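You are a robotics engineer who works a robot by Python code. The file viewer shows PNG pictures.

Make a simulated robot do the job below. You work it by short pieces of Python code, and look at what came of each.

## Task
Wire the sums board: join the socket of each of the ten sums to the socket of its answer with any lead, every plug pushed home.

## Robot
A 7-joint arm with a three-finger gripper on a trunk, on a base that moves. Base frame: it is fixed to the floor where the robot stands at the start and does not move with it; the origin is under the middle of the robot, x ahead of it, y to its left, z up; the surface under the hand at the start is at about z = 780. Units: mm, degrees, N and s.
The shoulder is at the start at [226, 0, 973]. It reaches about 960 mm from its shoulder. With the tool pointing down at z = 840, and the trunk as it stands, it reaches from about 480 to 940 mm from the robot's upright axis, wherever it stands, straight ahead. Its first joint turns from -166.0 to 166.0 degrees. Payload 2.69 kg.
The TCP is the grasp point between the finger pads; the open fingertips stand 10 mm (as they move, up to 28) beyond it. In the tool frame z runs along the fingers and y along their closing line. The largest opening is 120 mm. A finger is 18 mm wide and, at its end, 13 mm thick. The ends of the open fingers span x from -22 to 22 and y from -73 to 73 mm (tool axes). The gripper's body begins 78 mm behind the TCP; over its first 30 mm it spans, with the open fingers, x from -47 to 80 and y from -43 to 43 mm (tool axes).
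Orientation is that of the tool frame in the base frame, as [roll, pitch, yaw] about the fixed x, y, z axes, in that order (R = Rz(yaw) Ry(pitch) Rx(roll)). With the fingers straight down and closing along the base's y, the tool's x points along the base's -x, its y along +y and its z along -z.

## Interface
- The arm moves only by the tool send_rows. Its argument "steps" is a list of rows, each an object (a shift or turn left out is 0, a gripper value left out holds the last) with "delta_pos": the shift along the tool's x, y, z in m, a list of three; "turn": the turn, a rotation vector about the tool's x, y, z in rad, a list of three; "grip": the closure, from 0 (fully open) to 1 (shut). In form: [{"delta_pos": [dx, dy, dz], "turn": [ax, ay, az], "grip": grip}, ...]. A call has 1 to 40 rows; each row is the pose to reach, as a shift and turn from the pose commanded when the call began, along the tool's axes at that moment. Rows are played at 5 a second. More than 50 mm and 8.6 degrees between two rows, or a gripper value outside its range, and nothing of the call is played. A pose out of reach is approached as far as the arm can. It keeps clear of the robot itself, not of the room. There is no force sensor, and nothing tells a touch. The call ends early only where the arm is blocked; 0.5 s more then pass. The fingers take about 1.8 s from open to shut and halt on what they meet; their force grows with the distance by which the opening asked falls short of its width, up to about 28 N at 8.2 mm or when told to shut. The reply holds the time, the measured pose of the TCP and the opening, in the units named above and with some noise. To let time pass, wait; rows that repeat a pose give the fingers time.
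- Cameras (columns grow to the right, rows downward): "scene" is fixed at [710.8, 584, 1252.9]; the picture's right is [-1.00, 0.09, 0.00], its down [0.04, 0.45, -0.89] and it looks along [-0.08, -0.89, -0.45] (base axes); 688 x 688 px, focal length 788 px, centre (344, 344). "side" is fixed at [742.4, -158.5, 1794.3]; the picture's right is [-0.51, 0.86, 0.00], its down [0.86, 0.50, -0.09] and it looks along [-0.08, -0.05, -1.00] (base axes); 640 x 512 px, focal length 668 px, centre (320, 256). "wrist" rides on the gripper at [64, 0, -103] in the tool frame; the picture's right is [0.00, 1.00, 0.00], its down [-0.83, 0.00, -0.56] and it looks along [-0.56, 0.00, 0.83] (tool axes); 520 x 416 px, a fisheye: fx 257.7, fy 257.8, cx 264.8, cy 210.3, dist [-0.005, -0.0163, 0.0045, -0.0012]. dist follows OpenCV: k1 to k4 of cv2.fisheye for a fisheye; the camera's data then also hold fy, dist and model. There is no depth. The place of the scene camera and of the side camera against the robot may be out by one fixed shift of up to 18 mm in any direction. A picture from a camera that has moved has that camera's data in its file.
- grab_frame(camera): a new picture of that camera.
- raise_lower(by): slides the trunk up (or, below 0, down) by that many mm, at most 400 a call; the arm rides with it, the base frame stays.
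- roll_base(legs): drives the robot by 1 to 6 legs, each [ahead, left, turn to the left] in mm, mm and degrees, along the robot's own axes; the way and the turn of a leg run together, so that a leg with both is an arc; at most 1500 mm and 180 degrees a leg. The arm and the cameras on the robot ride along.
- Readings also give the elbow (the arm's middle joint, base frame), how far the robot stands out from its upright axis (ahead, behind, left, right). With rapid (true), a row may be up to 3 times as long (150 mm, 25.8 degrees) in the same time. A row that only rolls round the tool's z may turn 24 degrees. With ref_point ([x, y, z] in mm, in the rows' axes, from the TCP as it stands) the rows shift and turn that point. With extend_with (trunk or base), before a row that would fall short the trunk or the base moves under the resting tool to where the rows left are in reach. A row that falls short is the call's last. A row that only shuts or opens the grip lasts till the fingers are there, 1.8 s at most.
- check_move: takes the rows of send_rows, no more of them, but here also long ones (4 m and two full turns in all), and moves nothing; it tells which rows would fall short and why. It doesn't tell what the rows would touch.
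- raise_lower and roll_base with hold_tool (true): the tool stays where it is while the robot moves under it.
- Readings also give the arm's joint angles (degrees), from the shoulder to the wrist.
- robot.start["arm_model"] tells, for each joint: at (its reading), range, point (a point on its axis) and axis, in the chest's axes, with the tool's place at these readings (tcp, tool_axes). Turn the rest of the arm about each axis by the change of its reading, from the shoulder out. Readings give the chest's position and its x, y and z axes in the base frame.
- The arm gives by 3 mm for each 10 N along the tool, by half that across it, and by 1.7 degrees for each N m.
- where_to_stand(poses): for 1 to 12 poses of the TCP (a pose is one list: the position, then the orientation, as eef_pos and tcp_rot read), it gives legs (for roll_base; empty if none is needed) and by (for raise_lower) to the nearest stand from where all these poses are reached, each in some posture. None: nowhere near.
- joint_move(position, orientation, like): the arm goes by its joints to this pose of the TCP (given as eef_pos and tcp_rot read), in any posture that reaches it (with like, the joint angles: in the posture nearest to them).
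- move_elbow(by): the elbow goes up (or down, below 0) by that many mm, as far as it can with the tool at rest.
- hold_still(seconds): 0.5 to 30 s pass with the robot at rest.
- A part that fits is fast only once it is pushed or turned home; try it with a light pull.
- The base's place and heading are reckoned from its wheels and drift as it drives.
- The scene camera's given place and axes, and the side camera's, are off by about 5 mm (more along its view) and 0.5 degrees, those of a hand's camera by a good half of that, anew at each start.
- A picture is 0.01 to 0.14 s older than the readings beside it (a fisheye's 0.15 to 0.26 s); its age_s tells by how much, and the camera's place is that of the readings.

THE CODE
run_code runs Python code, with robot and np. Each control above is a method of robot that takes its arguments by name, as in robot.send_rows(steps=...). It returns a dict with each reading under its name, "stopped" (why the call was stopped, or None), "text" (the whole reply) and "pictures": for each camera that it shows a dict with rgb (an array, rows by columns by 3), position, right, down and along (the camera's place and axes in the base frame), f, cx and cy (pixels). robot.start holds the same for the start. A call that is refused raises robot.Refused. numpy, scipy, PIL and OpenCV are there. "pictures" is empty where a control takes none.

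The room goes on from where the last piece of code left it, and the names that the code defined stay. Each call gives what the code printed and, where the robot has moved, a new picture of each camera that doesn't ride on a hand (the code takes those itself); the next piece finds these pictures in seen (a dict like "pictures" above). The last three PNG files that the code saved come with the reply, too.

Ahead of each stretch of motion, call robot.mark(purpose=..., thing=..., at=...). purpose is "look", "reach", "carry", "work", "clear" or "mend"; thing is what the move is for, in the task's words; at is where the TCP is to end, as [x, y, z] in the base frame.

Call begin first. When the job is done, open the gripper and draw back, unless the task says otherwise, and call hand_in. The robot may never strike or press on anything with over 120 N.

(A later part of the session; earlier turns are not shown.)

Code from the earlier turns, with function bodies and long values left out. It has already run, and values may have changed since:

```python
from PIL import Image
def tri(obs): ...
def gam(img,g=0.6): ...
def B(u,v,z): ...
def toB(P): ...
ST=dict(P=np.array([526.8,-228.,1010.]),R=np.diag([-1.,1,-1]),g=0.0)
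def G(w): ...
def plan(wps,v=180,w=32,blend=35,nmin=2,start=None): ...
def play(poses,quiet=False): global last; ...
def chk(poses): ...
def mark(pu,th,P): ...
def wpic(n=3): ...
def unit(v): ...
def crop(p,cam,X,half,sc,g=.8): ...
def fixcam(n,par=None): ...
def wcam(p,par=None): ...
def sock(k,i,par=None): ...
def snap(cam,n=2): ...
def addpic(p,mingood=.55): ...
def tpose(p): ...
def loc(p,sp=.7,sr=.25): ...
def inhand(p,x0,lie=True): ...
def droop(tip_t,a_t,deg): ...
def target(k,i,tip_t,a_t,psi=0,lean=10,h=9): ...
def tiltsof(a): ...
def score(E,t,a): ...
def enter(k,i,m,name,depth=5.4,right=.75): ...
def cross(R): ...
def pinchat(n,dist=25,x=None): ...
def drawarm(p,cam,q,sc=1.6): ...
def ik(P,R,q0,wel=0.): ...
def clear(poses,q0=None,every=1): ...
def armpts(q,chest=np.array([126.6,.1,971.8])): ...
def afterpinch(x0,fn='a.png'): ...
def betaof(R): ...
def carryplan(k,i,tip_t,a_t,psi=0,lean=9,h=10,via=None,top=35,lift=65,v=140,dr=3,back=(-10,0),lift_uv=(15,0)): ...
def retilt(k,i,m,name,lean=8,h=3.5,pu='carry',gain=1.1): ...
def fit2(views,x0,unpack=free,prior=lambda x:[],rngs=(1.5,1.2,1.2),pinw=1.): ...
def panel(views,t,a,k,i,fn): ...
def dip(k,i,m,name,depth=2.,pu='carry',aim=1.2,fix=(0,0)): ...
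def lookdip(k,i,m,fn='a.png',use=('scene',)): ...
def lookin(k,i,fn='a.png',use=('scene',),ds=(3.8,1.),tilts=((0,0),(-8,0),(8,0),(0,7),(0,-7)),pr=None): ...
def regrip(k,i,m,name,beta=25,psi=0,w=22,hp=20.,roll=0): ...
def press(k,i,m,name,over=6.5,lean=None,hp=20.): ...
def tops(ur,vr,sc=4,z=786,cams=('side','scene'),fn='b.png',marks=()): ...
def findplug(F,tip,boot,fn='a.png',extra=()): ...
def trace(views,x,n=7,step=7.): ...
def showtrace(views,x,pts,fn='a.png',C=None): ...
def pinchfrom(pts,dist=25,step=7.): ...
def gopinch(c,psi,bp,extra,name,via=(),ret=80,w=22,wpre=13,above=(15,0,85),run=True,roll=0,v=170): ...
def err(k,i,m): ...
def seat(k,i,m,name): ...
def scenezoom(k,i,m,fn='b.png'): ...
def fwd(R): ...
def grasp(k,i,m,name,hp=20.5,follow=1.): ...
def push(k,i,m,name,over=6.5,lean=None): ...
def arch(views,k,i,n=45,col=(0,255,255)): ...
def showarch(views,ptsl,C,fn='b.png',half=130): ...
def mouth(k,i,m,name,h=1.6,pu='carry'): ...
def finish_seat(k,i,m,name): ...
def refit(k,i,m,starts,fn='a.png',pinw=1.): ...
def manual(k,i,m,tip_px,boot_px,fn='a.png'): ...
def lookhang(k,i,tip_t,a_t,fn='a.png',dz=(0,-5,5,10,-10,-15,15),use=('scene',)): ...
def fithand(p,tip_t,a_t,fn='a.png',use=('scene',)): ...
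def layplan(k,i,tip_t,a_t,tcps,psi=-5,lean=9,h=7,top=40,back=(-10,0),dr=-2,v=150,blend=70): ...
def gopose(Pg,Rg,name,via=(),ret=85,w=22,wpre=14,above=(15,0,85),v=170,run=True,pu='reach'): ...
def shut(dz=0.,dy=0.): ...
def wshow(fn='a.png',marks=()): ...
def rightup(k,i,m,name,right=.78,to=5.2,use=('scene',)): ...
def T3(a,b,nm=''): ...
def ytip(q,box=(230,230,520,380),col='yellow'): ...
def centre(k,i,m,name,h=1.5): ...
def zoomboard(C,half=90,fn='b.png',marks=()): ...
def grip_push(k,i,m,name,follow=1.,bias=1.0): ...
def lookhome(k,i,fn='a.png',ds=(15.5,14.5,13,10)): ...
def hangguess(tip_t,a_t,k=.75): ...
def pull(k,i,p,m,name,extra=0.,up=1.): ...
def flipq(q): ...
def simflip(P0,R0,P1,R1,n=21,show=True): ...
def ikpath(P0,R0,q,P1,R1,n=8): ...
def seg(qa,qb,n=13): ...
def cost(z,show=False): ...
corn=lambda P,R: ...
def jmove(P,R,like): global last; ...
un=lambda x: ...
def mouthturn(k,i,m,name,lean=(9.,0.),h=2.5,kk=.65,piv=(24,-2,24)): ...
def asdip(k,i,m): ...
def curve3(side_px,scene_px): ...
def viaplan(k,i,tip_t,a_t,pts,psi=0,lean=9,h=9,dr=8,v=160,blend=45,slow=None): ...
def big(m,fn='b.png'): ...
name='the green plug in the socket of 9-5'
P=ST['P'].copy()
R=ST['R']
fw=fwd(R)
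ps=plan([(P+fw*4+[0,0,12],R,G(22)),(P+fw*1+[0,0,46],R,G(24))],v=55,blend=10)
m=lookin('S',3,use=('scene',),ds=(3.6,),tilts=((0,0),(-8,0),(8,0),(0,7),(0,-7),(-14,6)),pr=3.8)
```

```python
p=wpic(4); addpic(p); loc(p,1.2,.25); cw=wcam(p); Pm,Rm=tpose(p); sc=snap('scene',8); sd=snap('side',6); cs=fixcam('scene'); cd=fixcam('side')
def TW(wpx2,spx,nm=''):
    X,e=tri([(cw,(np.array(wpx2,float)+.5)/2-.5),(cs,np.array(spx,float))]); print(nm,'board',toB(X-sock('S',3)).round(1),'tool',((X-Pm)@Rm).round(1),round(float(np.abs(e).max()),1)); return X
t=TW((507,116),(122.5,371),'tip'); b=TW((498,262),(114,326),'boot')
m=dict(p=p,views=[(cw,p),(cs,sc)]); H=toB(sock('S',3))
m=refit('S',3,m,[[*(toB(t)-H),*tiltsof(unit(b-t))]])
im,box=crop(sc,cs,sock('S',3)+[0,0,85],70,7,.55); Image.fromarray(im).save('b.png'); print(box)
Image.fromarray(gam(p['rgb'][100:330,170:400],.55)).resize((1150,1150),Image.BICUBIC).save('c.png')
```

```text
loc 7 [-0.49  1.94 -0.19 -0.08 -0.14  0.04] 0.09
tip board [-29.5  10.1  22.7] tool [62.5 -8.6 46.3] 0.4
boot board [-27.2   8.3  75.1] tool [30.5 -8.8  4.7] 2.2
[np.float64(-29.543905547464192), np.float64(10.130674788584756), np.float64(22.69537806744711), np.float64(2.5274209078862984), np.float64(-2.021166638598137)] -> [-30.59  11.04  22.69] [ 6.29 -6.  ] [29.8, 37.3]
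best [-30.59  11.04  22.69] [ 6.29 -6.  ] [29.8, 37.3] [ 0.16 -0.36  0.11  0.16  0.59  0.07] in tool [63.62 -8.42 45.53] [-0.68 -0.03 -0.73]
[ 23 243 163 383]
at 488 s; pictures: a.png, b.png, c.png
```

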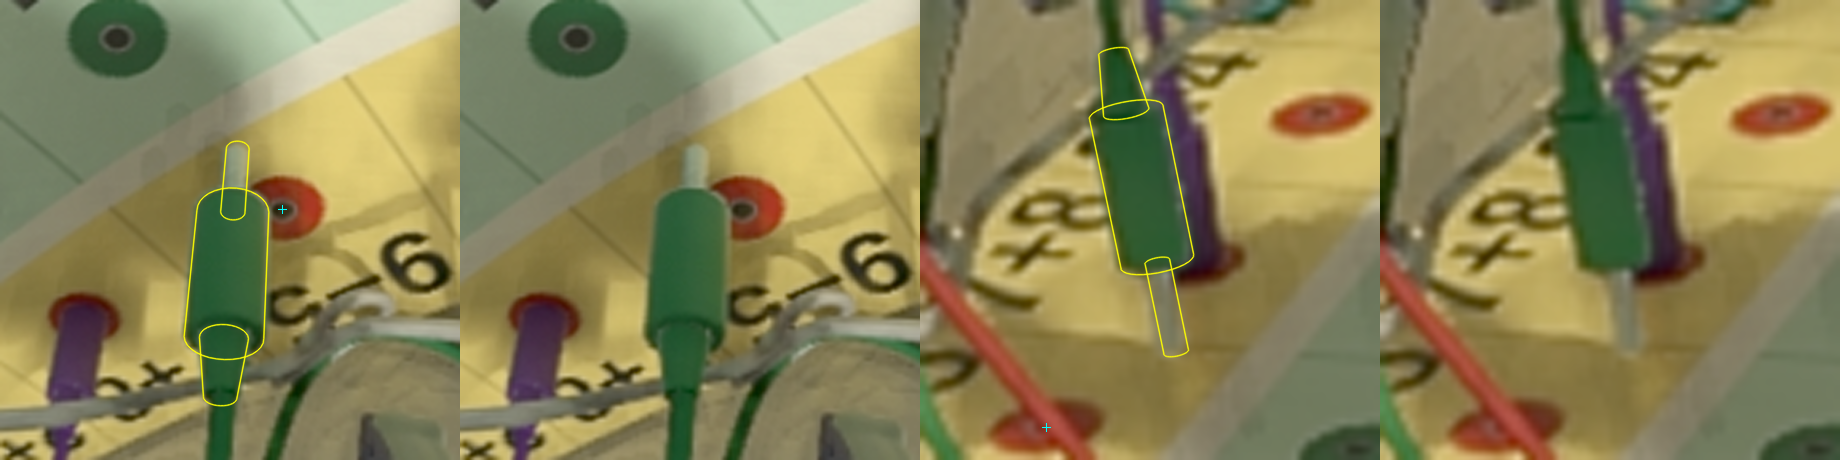

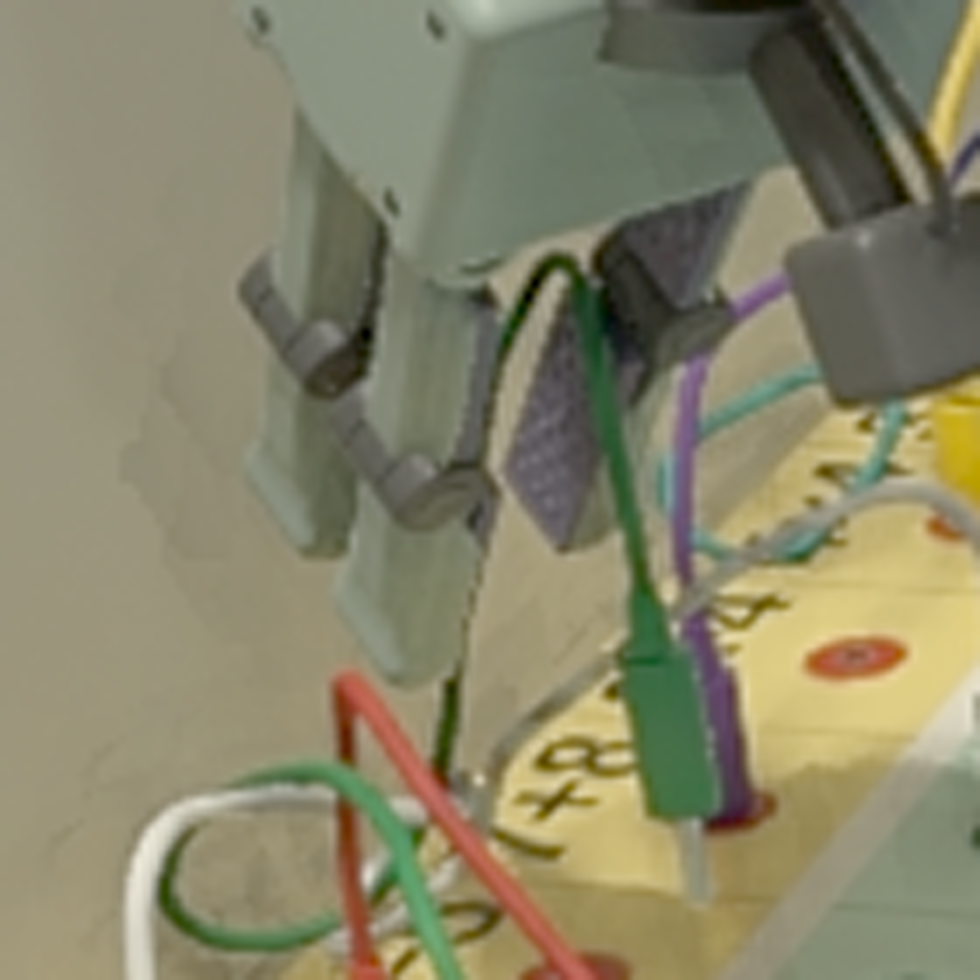

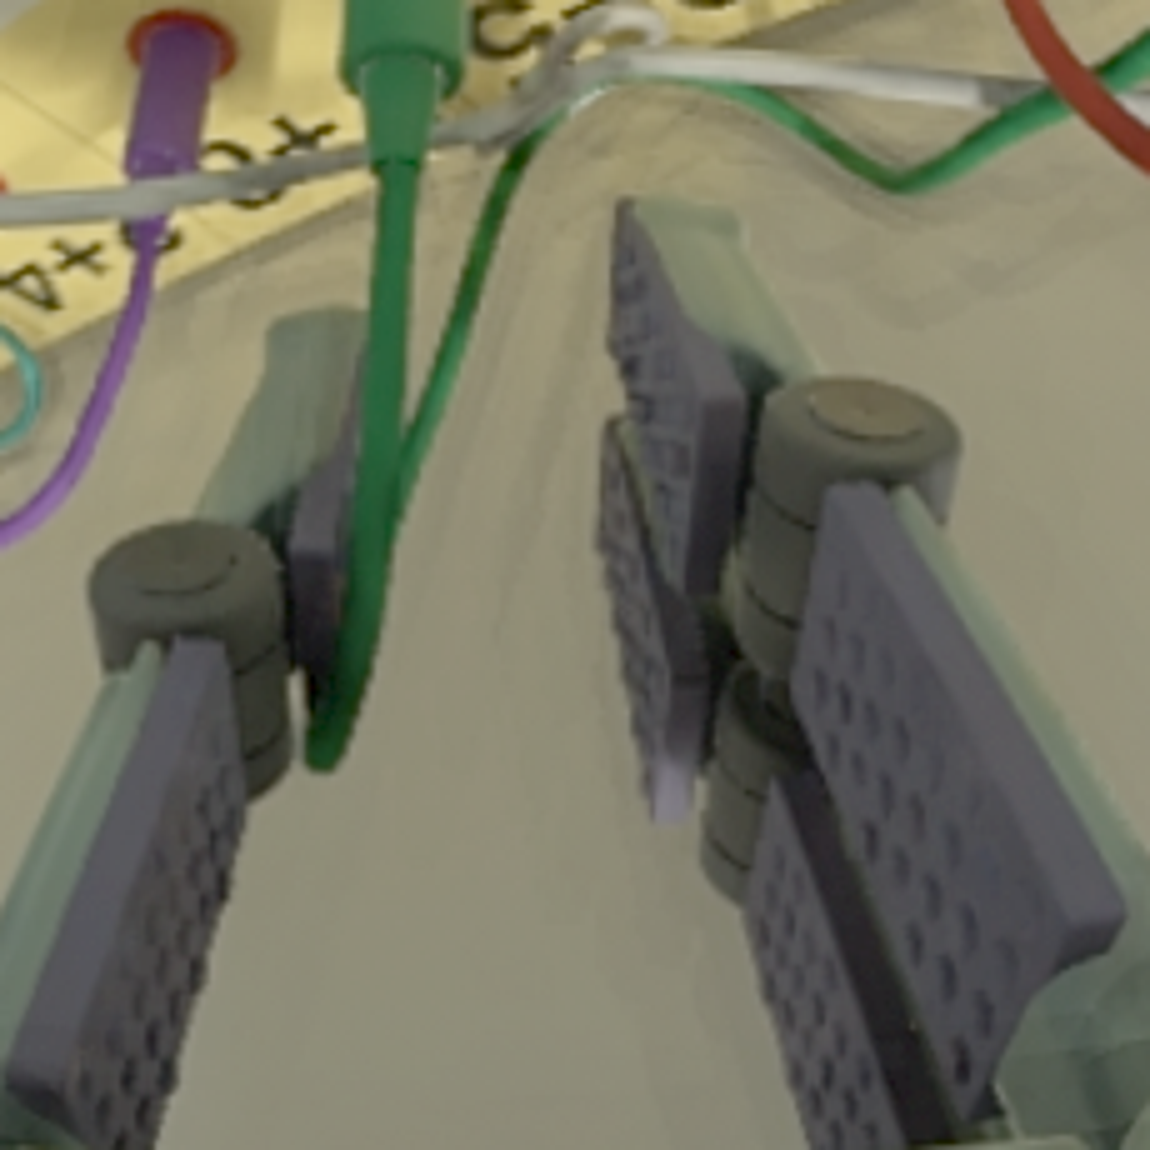

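```python
P=ST['P'].copy(); R=ST['R']; name='the second green plug'
tipc=m['t']+R[:,1]*7.5
d=sock('A',2)+[0,0,24]-tipc; Pe=P+d; print(toB(d))
ps=[(P+[0,0,1],R,G(17)),(P+[0,0,3],R,G(10)),(P+[0,0,5],R,G(4)),(P+[0,0,7],R,1.)]
ps+=plan([(P+d*.5+[0,0,8],R,1.),(Pe,R,1.)],v=50,blend=20,start=dict(P=P+[0,0,7],R=R,g=1.))
print(chk(ps)); mark('mend',name+': take it by its body',Pe); play(ps)
p=wshow('c.png'); sc=snap('scene',5); im,box=crop(sc,cs,sock('A',2)+[0,0,60],85,6,.6); Image.fromarray(im).save('b.png'); print(box)
```

```text
[-27.46  41.47   1.31]
every row is in reach
t 491.5 n 14 cmdB [898.98  69.55 918.89] errB [ 0.16 -0.47  1.41] rot [-0.11 -0.17 -0.2 ] w 0.0 q [-32.  90.  67.  80. -87. -78.   1.] chest z 967.9
[ 36 278 206 448]
at 492 s; pictures: scene, side, c.png, b.png
```

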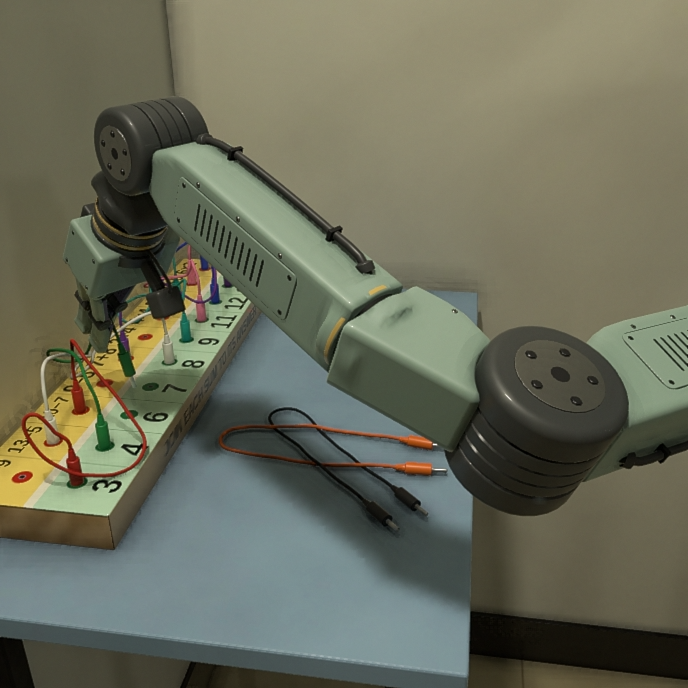

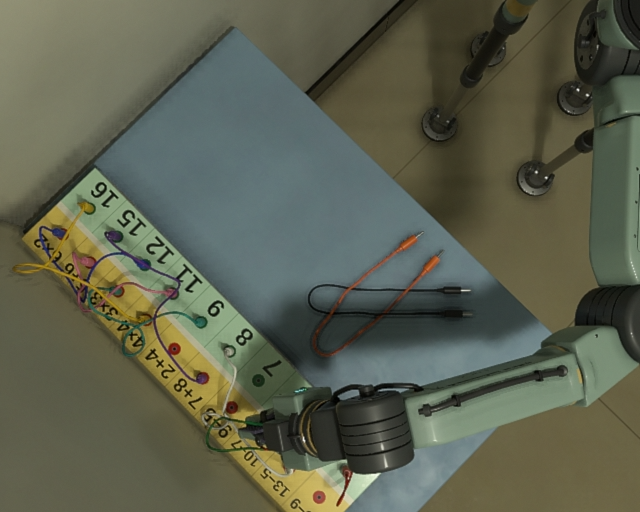

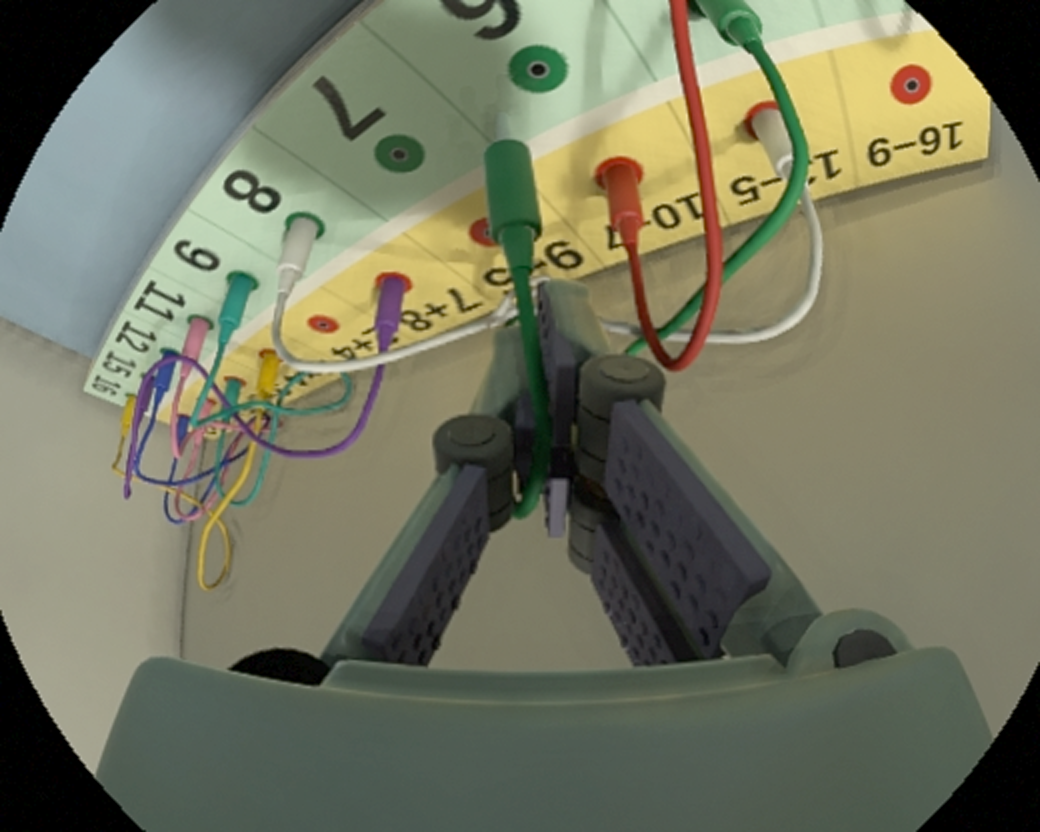

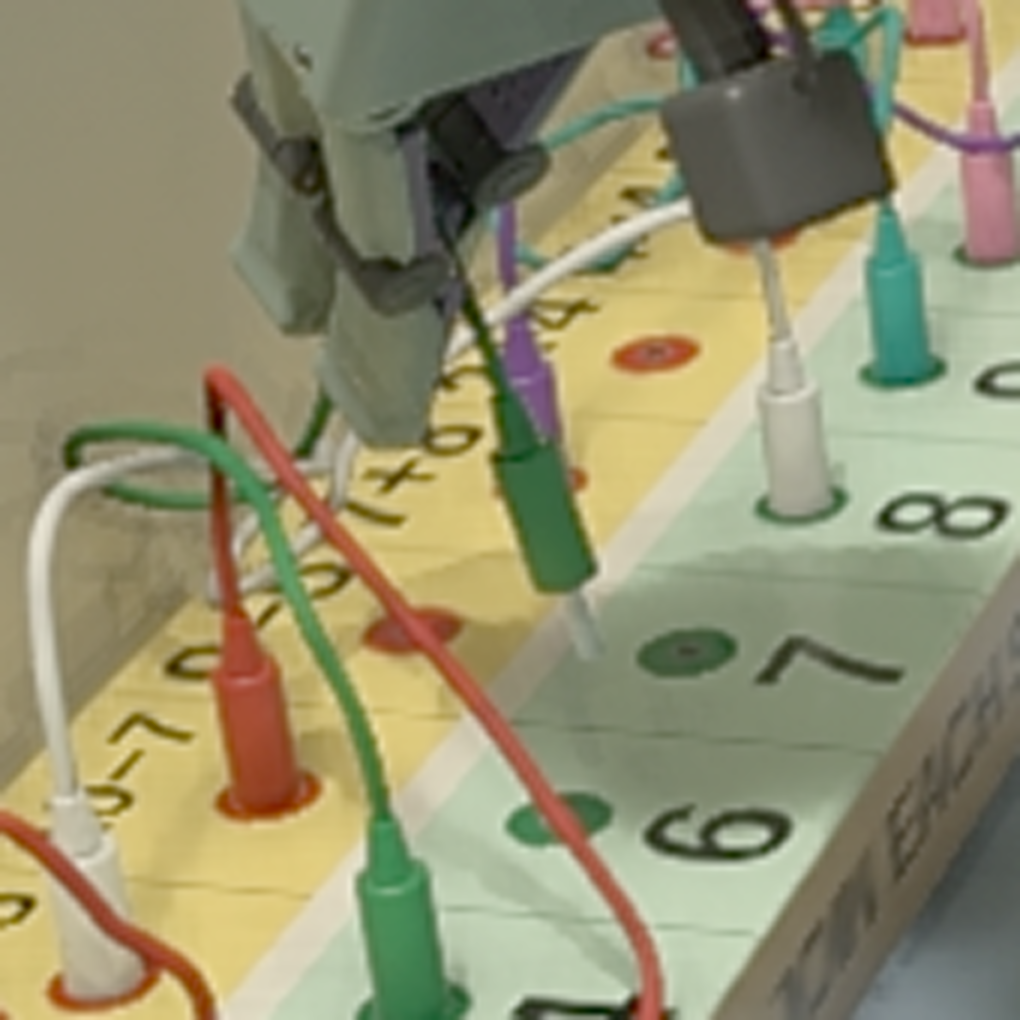

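```python
p=wpic(3); addpic(p); loc(p,1.2,.25); cw=wcam(p); Pm,Rm=tpose(p); sc=snap('scene',6)
t=TW((506,118),(36+597/6-.5,278+655/6-.5),'tip'); b=TW((520,266),(36+508/6-.5,278+395/6-.5),'boot')
m=dict(p=p,views=[(cw,p),(cs,sc)]); H=toB(sock('A',2))
m=refit('A',2,m,[[*(toB(t)-H),*tiltsof(unit(b-t))],[*(toB(t)-H),12,0]],pinw=.3)
```

```text
loc 8 [ 0.35  1.01 -0.2  -0.08 -0.11 -0.05] 0.06
tip board [-60.8  52.1  30.1] tool [63.1 -9.7 40.3] 1.7
boot board [-53.9  53.6  79.7] tool [31.2 -4.5  2. ] 0.4
[np.float64(-6.893057748414776), np.float64(-6.657142666647346), np.float64(30.132560703713466), np.float64(7.903262507819951), np.float64(1.805580269077739)] -> [-6.15 -7.46 29.35] [7.64 2.13] [23.4, 31.8]
[np.float64(-6.893057748414776), np.float64(-6.657142666647346), np.float64(30.132560703713466), 12, 0] -> [-6.2  -7.46 29.4 ] [7.66 2.18] [23.8, 31.9]
best [-6.2  -7.46 29.4 ] [7.66 2.18] [23.8, 31.9] [ 0.01 -0.01 -0.09 -0.02 -0.57 -0.04] in tool [62.62 -9.96 41.44] [-0.63  0.11 -0.77]
at 492 s; pictures: a.png
```

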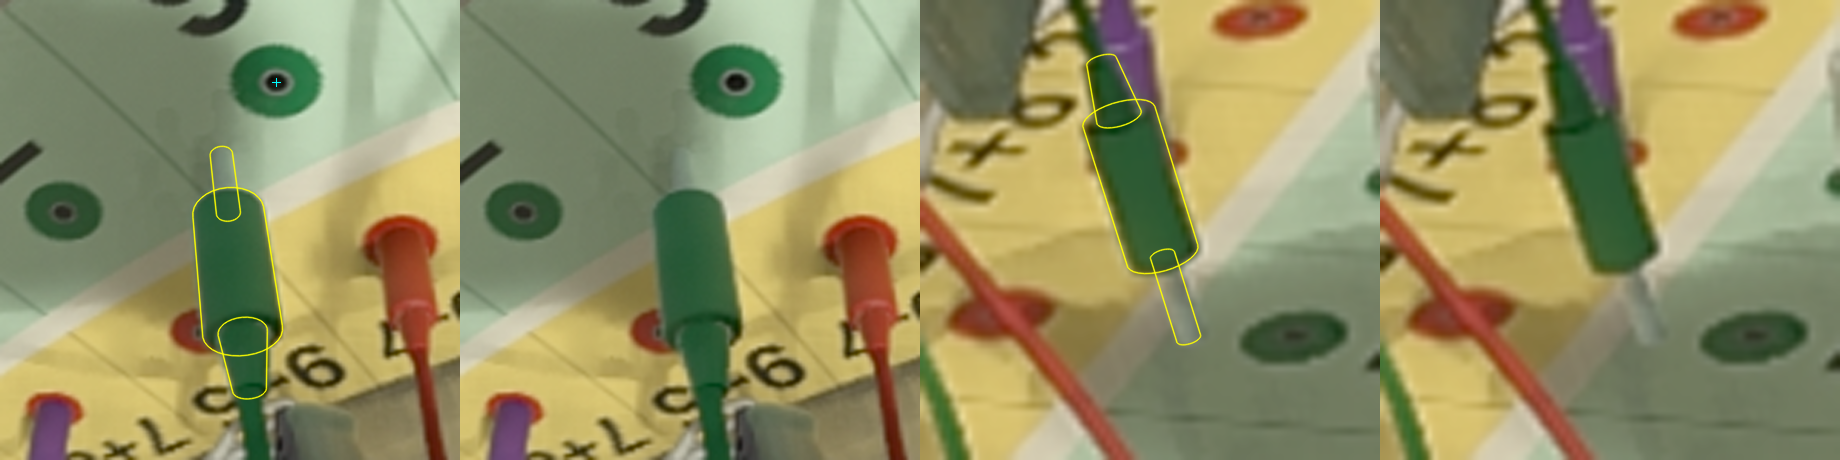

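```python
d=sock('A',2)+[0,0,3.5]-m['t']-np.r_[m['a'][:2],0]*2; Pt=ST['P']+d; mark('mend',name+': take it by its body',Pt)
play(plan([(ST['P']+d*[.9,.9,.4],None,1),(Pt,None,1)],v=35,nmin=5))
m=lookhang('A',2,m['tip_t'],m['a_t'],dz=(0,-3,3)); print(err('A',2,m))
```

```text
t 493.5 n 9 cmdB [904.91  76.94 892.99] errB [-0.98 -0.42  0.71] rot [-0.11 -0.17 -0.2 ] w 0.0 q [-32.  87.  68.  80. -85. -77.   3.] chest z 967.9
loc 9 [-0.17  1.39 -0.34 -0.09 -0.14 -0.01] 0.05
wrist only [-2.64 -1.81  1.58] [10.59  2.9 ] 28.1
stereo     [-2.84 -1.58  2.45] [9.66 3.45] [31.0, 33.2] [-0.05 -0.05  0.18 -0.08 -0.31  0.13]
rigid      [-1.82  0.62  3.01] [7.62 2.21]
in tool [ 62.62 -12.35  42.12] [-0.64  0.14 -0.75] hand-cmd [-1.2   1.51  0.12]
[-2.64 -1.51  2.45]
at 494 s; pictures: scene, side, a.png
```

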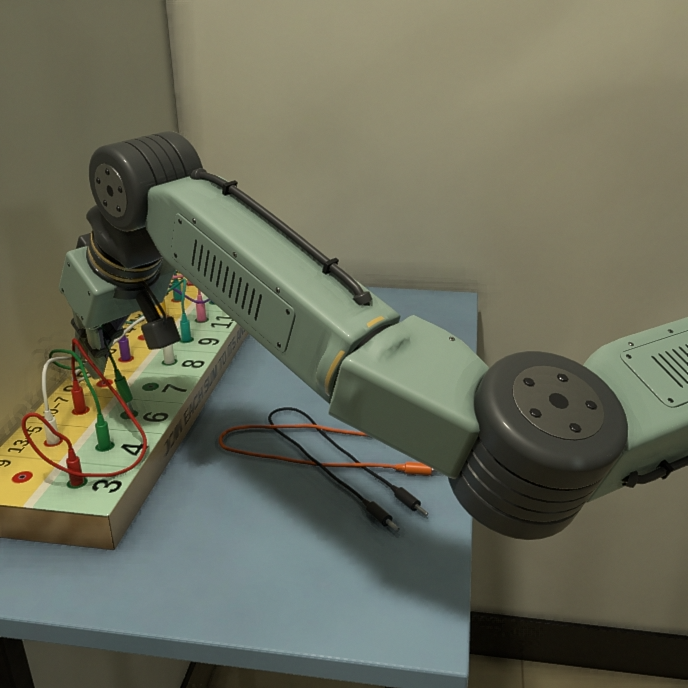

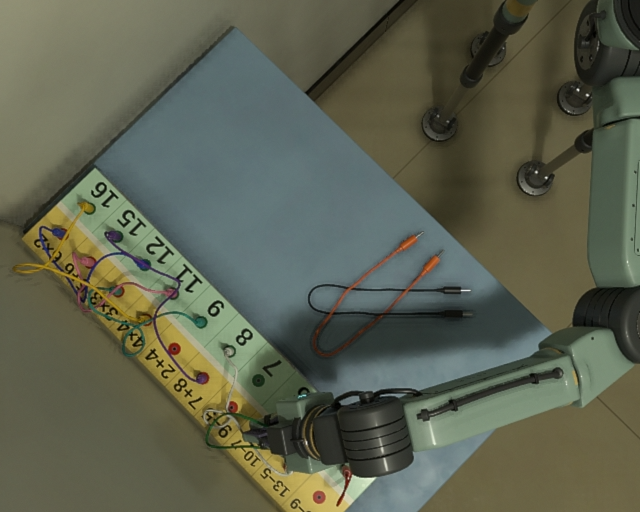

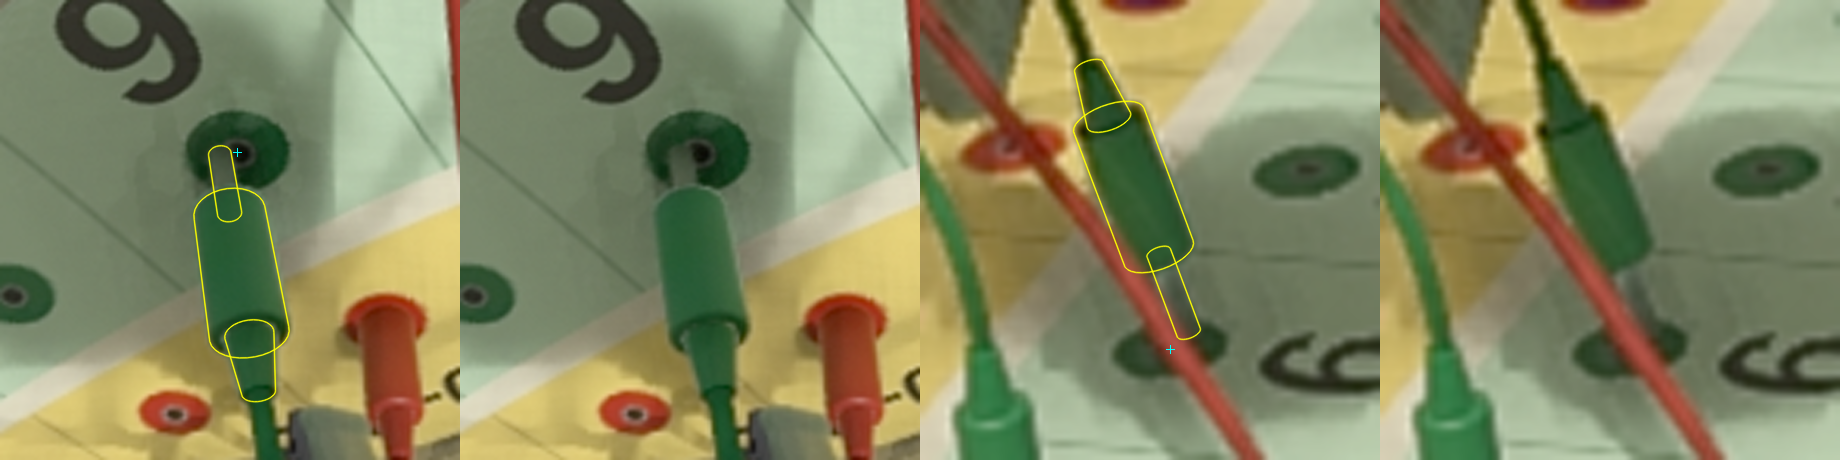

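```python
d=B(2.5,1.6,-.8); Pt=ST['P']+d; mark('mend',name+': take it by its body',Pt)
play([(ST['P']+d*.5,ST['R'],1.),(Pt,ST['R'],1.)]); m=lookhang('A',2,m['tip_t'],m['a_t'],dz=(0,-3,3)); e=err('A',2,m); print(e)
if np.hypot(*e[:2])<1.3:
    m=dip('A',2,m,name+': take it by its body',depth=3.,pu='mend')
big(m)
```

```text
t 494.5 n 2 cmdB [907.41  78.54 892.19] errB [ 1.45  0.08 -1.69] rot [-0.06 -0.08 -0.2 ] w 0.0 q [-32.  87.  68.  79. -85. -77.   3.] chest z 967.9
loc 9 [-0.34  1.62  0.87 -0.14 -0.05 -0.07] 0.07
wrist only [ 0.57 -0.37  1.39] [10.43  3.59] 29.9
stereo     [ 0.77 -0.43  1.25] [9.68 3.87] [30.2, 30.9] [-0.01  0.22  0.32 -0.19 -0.06  0.11]
rigid      [0.7  0.34 2.12] [9.76 3.47]
in tool [ 62.7  -12.95  43.12] [-0.64  0.15 -0.76] hand-cmd [-0.06  1.84  0.54]
[ 0.97 -0.35  1.25]
t 495.5 n 4 cmdB [905.81  78.64 887.95] errB [ 0.74  0.11 -0.35] rot [-0.17 -0.25 -0.2 ] w 0.0 q [-32.  87.  68.  80. -85. -76.   3.] chest z 967.9
loc 9 [-0.18  1.43  0.41 -0.07 -0.08 -0.05] 0.06
tip [-1.2   1.29 -0.5 ] lean [6.98 5.17] at the surface [-1.14  1.33] [22.6, 25.2]
at 496 s; pictures: scene, side, a.png, b.png
```

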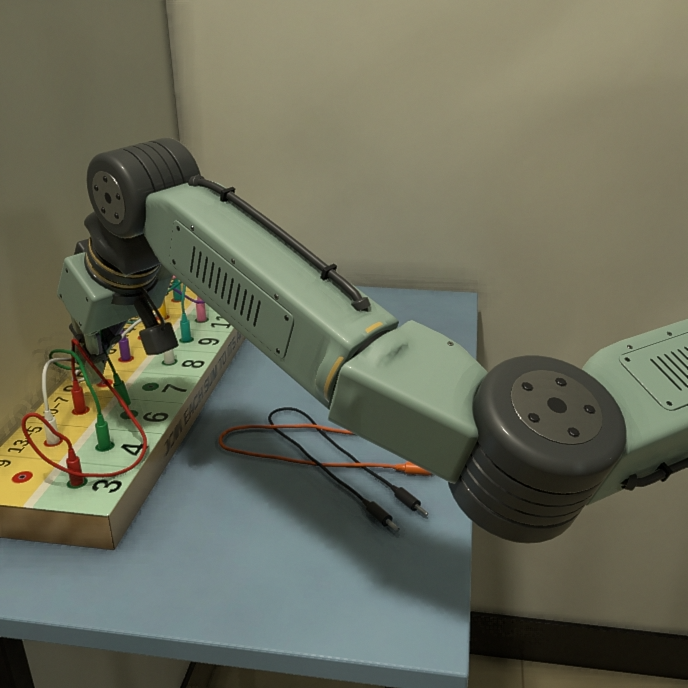

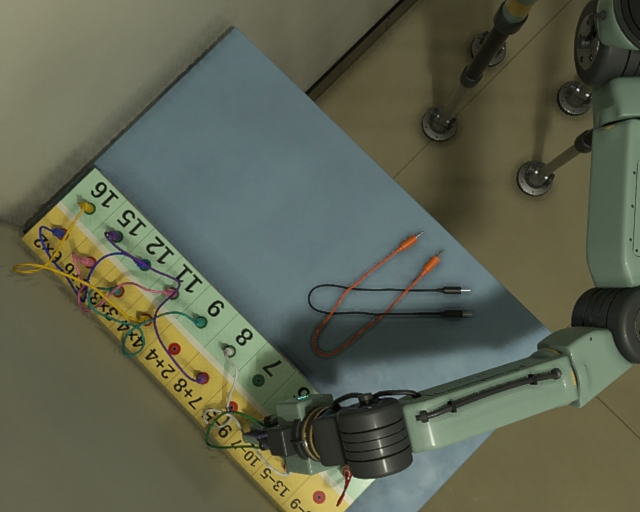

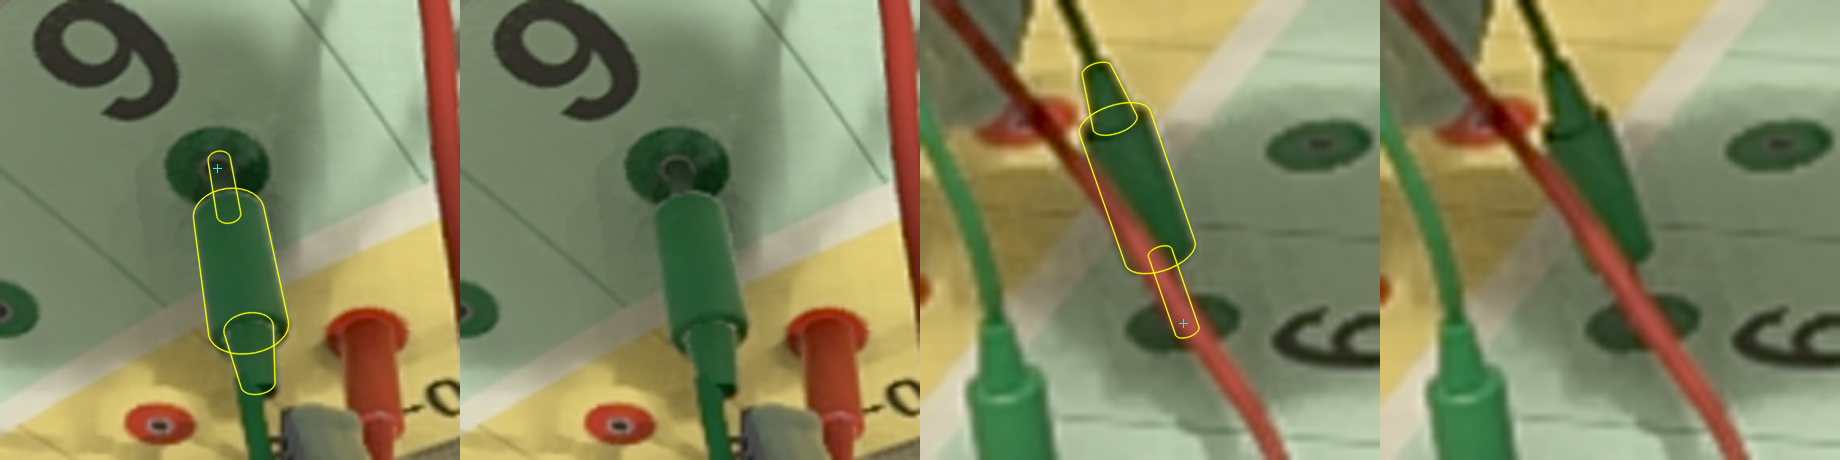

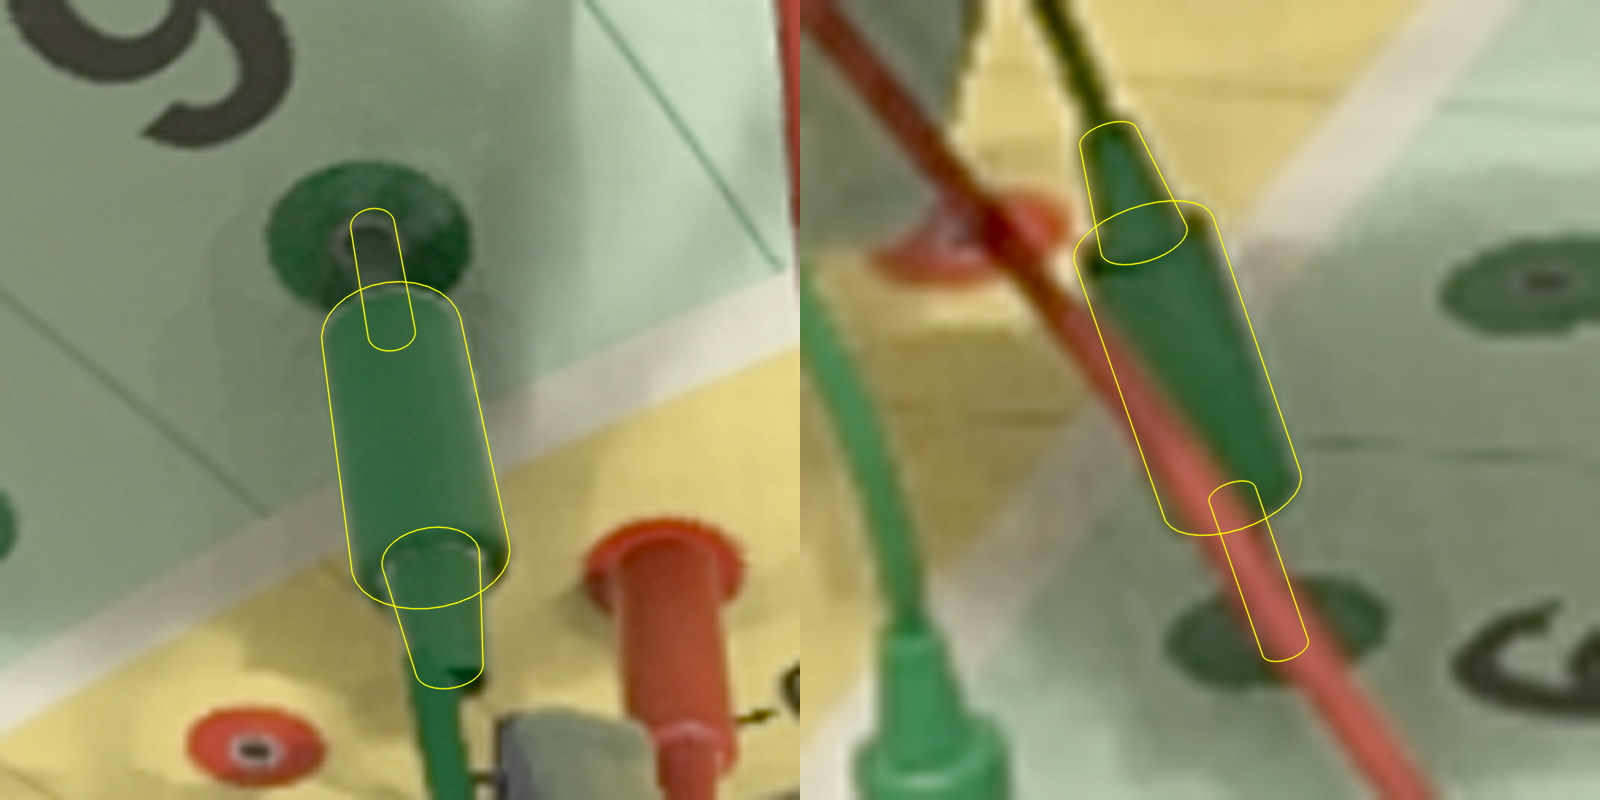

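```python
m=lookin('A',2,ds=(2.5,1.),tilts=((9,4),(7,5))); big(dict(m))
p=wshow('c.png')
```

```text
loc 9 [-0.17  1.44  0.42 -0.07 -0.07 -0.05] 0.06
in hole: depth,tilts,offset [ 0.99  5.09  7.27 -0.1   0.14] [23.2, 26.9]
hole in tool [ 60.79 -11.76  40.84] hand-cmd [-0.2   1.32  0.6 ]
at 496 s; pictures: a.png, b.png, c.png
```

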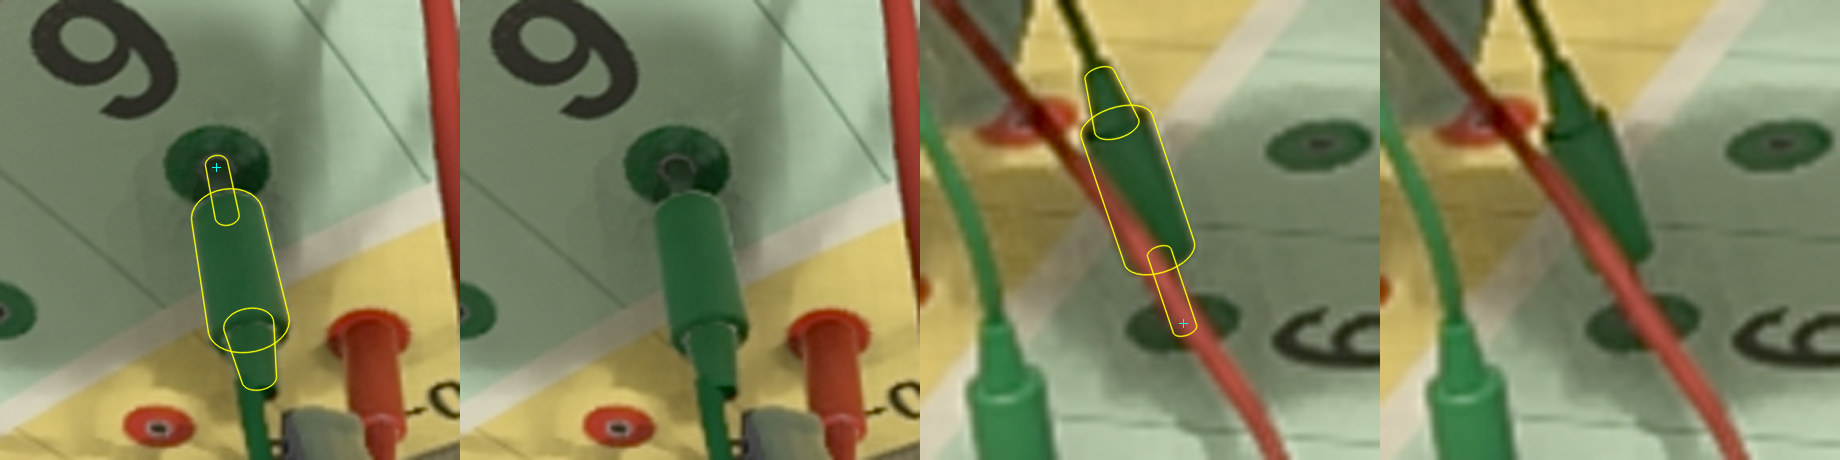

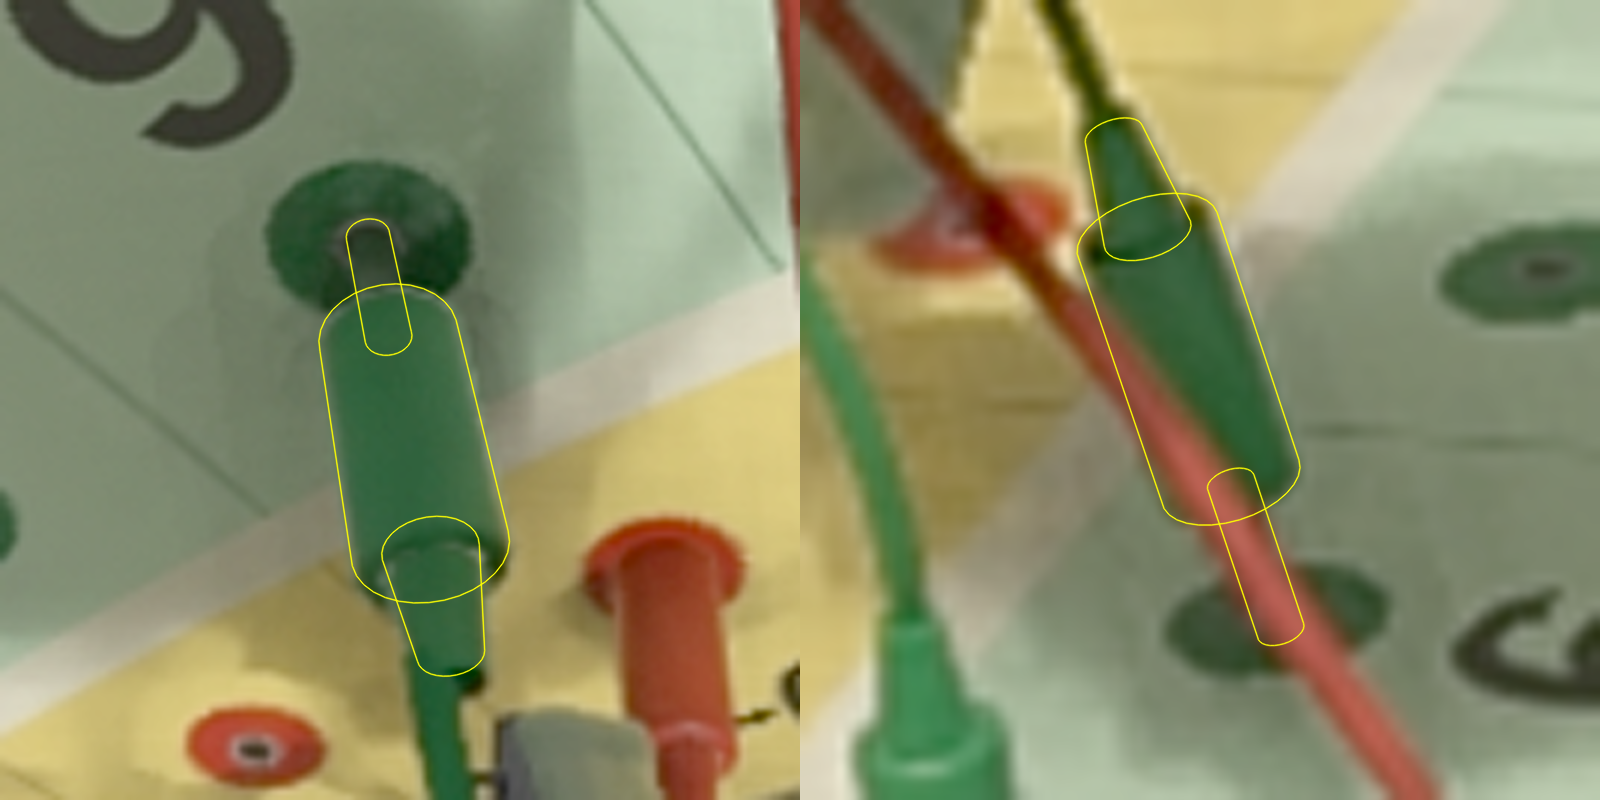

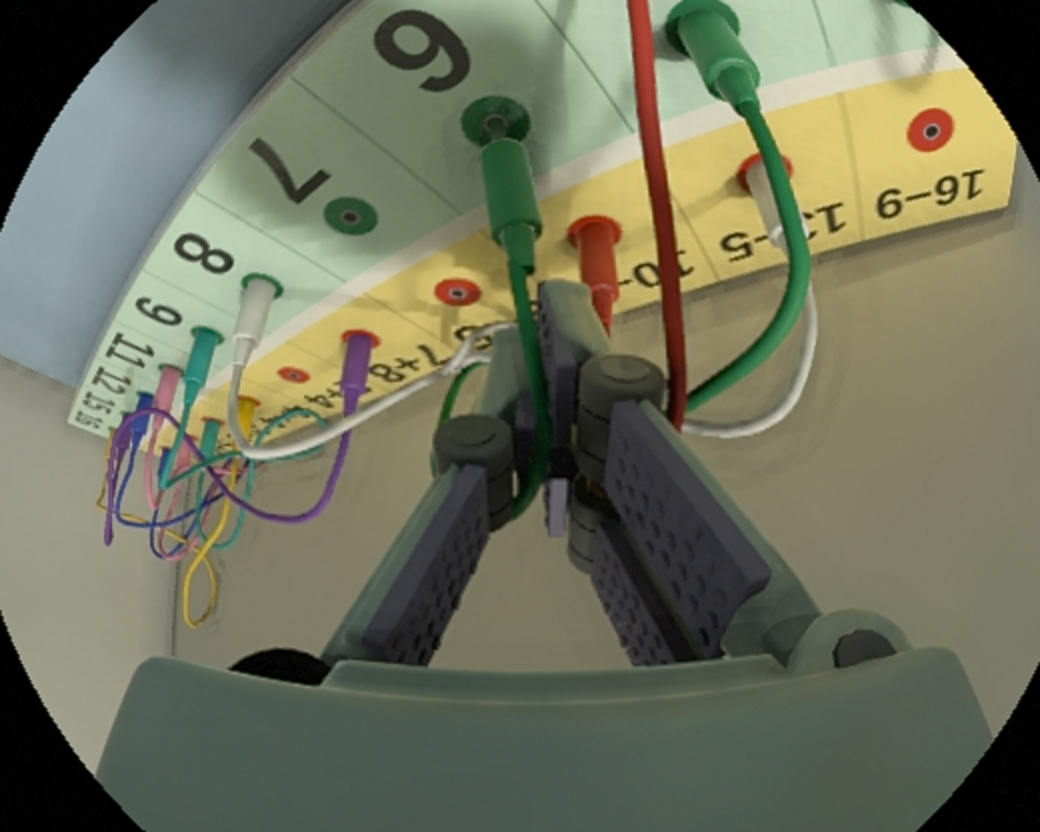

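```python
P=ST['P'].copy(); R=ST['R']; sh=B(-8,-6,0); ps=[(P+sh*f-[0,0,2.5*f],R,1.) for f in (.25,.55,.85,1)]
mark('mend',name+': take it by its body',ps[-1][0]); play(ps)
m=lookin('A',2,ds=(3.5,1.5),tilts=((0,0),(4,2),(-4,0))); big(dict(m)); p=wshow('c.png')
```

```text
t 496.5 n 4 cmdB [897.81  72.64 885.45] errB [ 0.34  1.05 -0.35] rot [-0.06 -0.08 -0.2 ] w 0.0 q [-33.  86.  69.  82. -84. -76.   2.] chest z 967.9
loc 8 [ 1.42  1.9  -0.01 -0.09 -0.16  0.  ] 0.07
in hole: depth,tilts,offset [ 2.88 -7.34  0.12 -0.43  0.1 ] [25.7, 27.6]
hole in tool [56.78 -3.9  39.79] hand-cmd [ 1.13  2.3  -0.03]
at 497 s; pictures: scene, side, a.png, b.png, c.png
```

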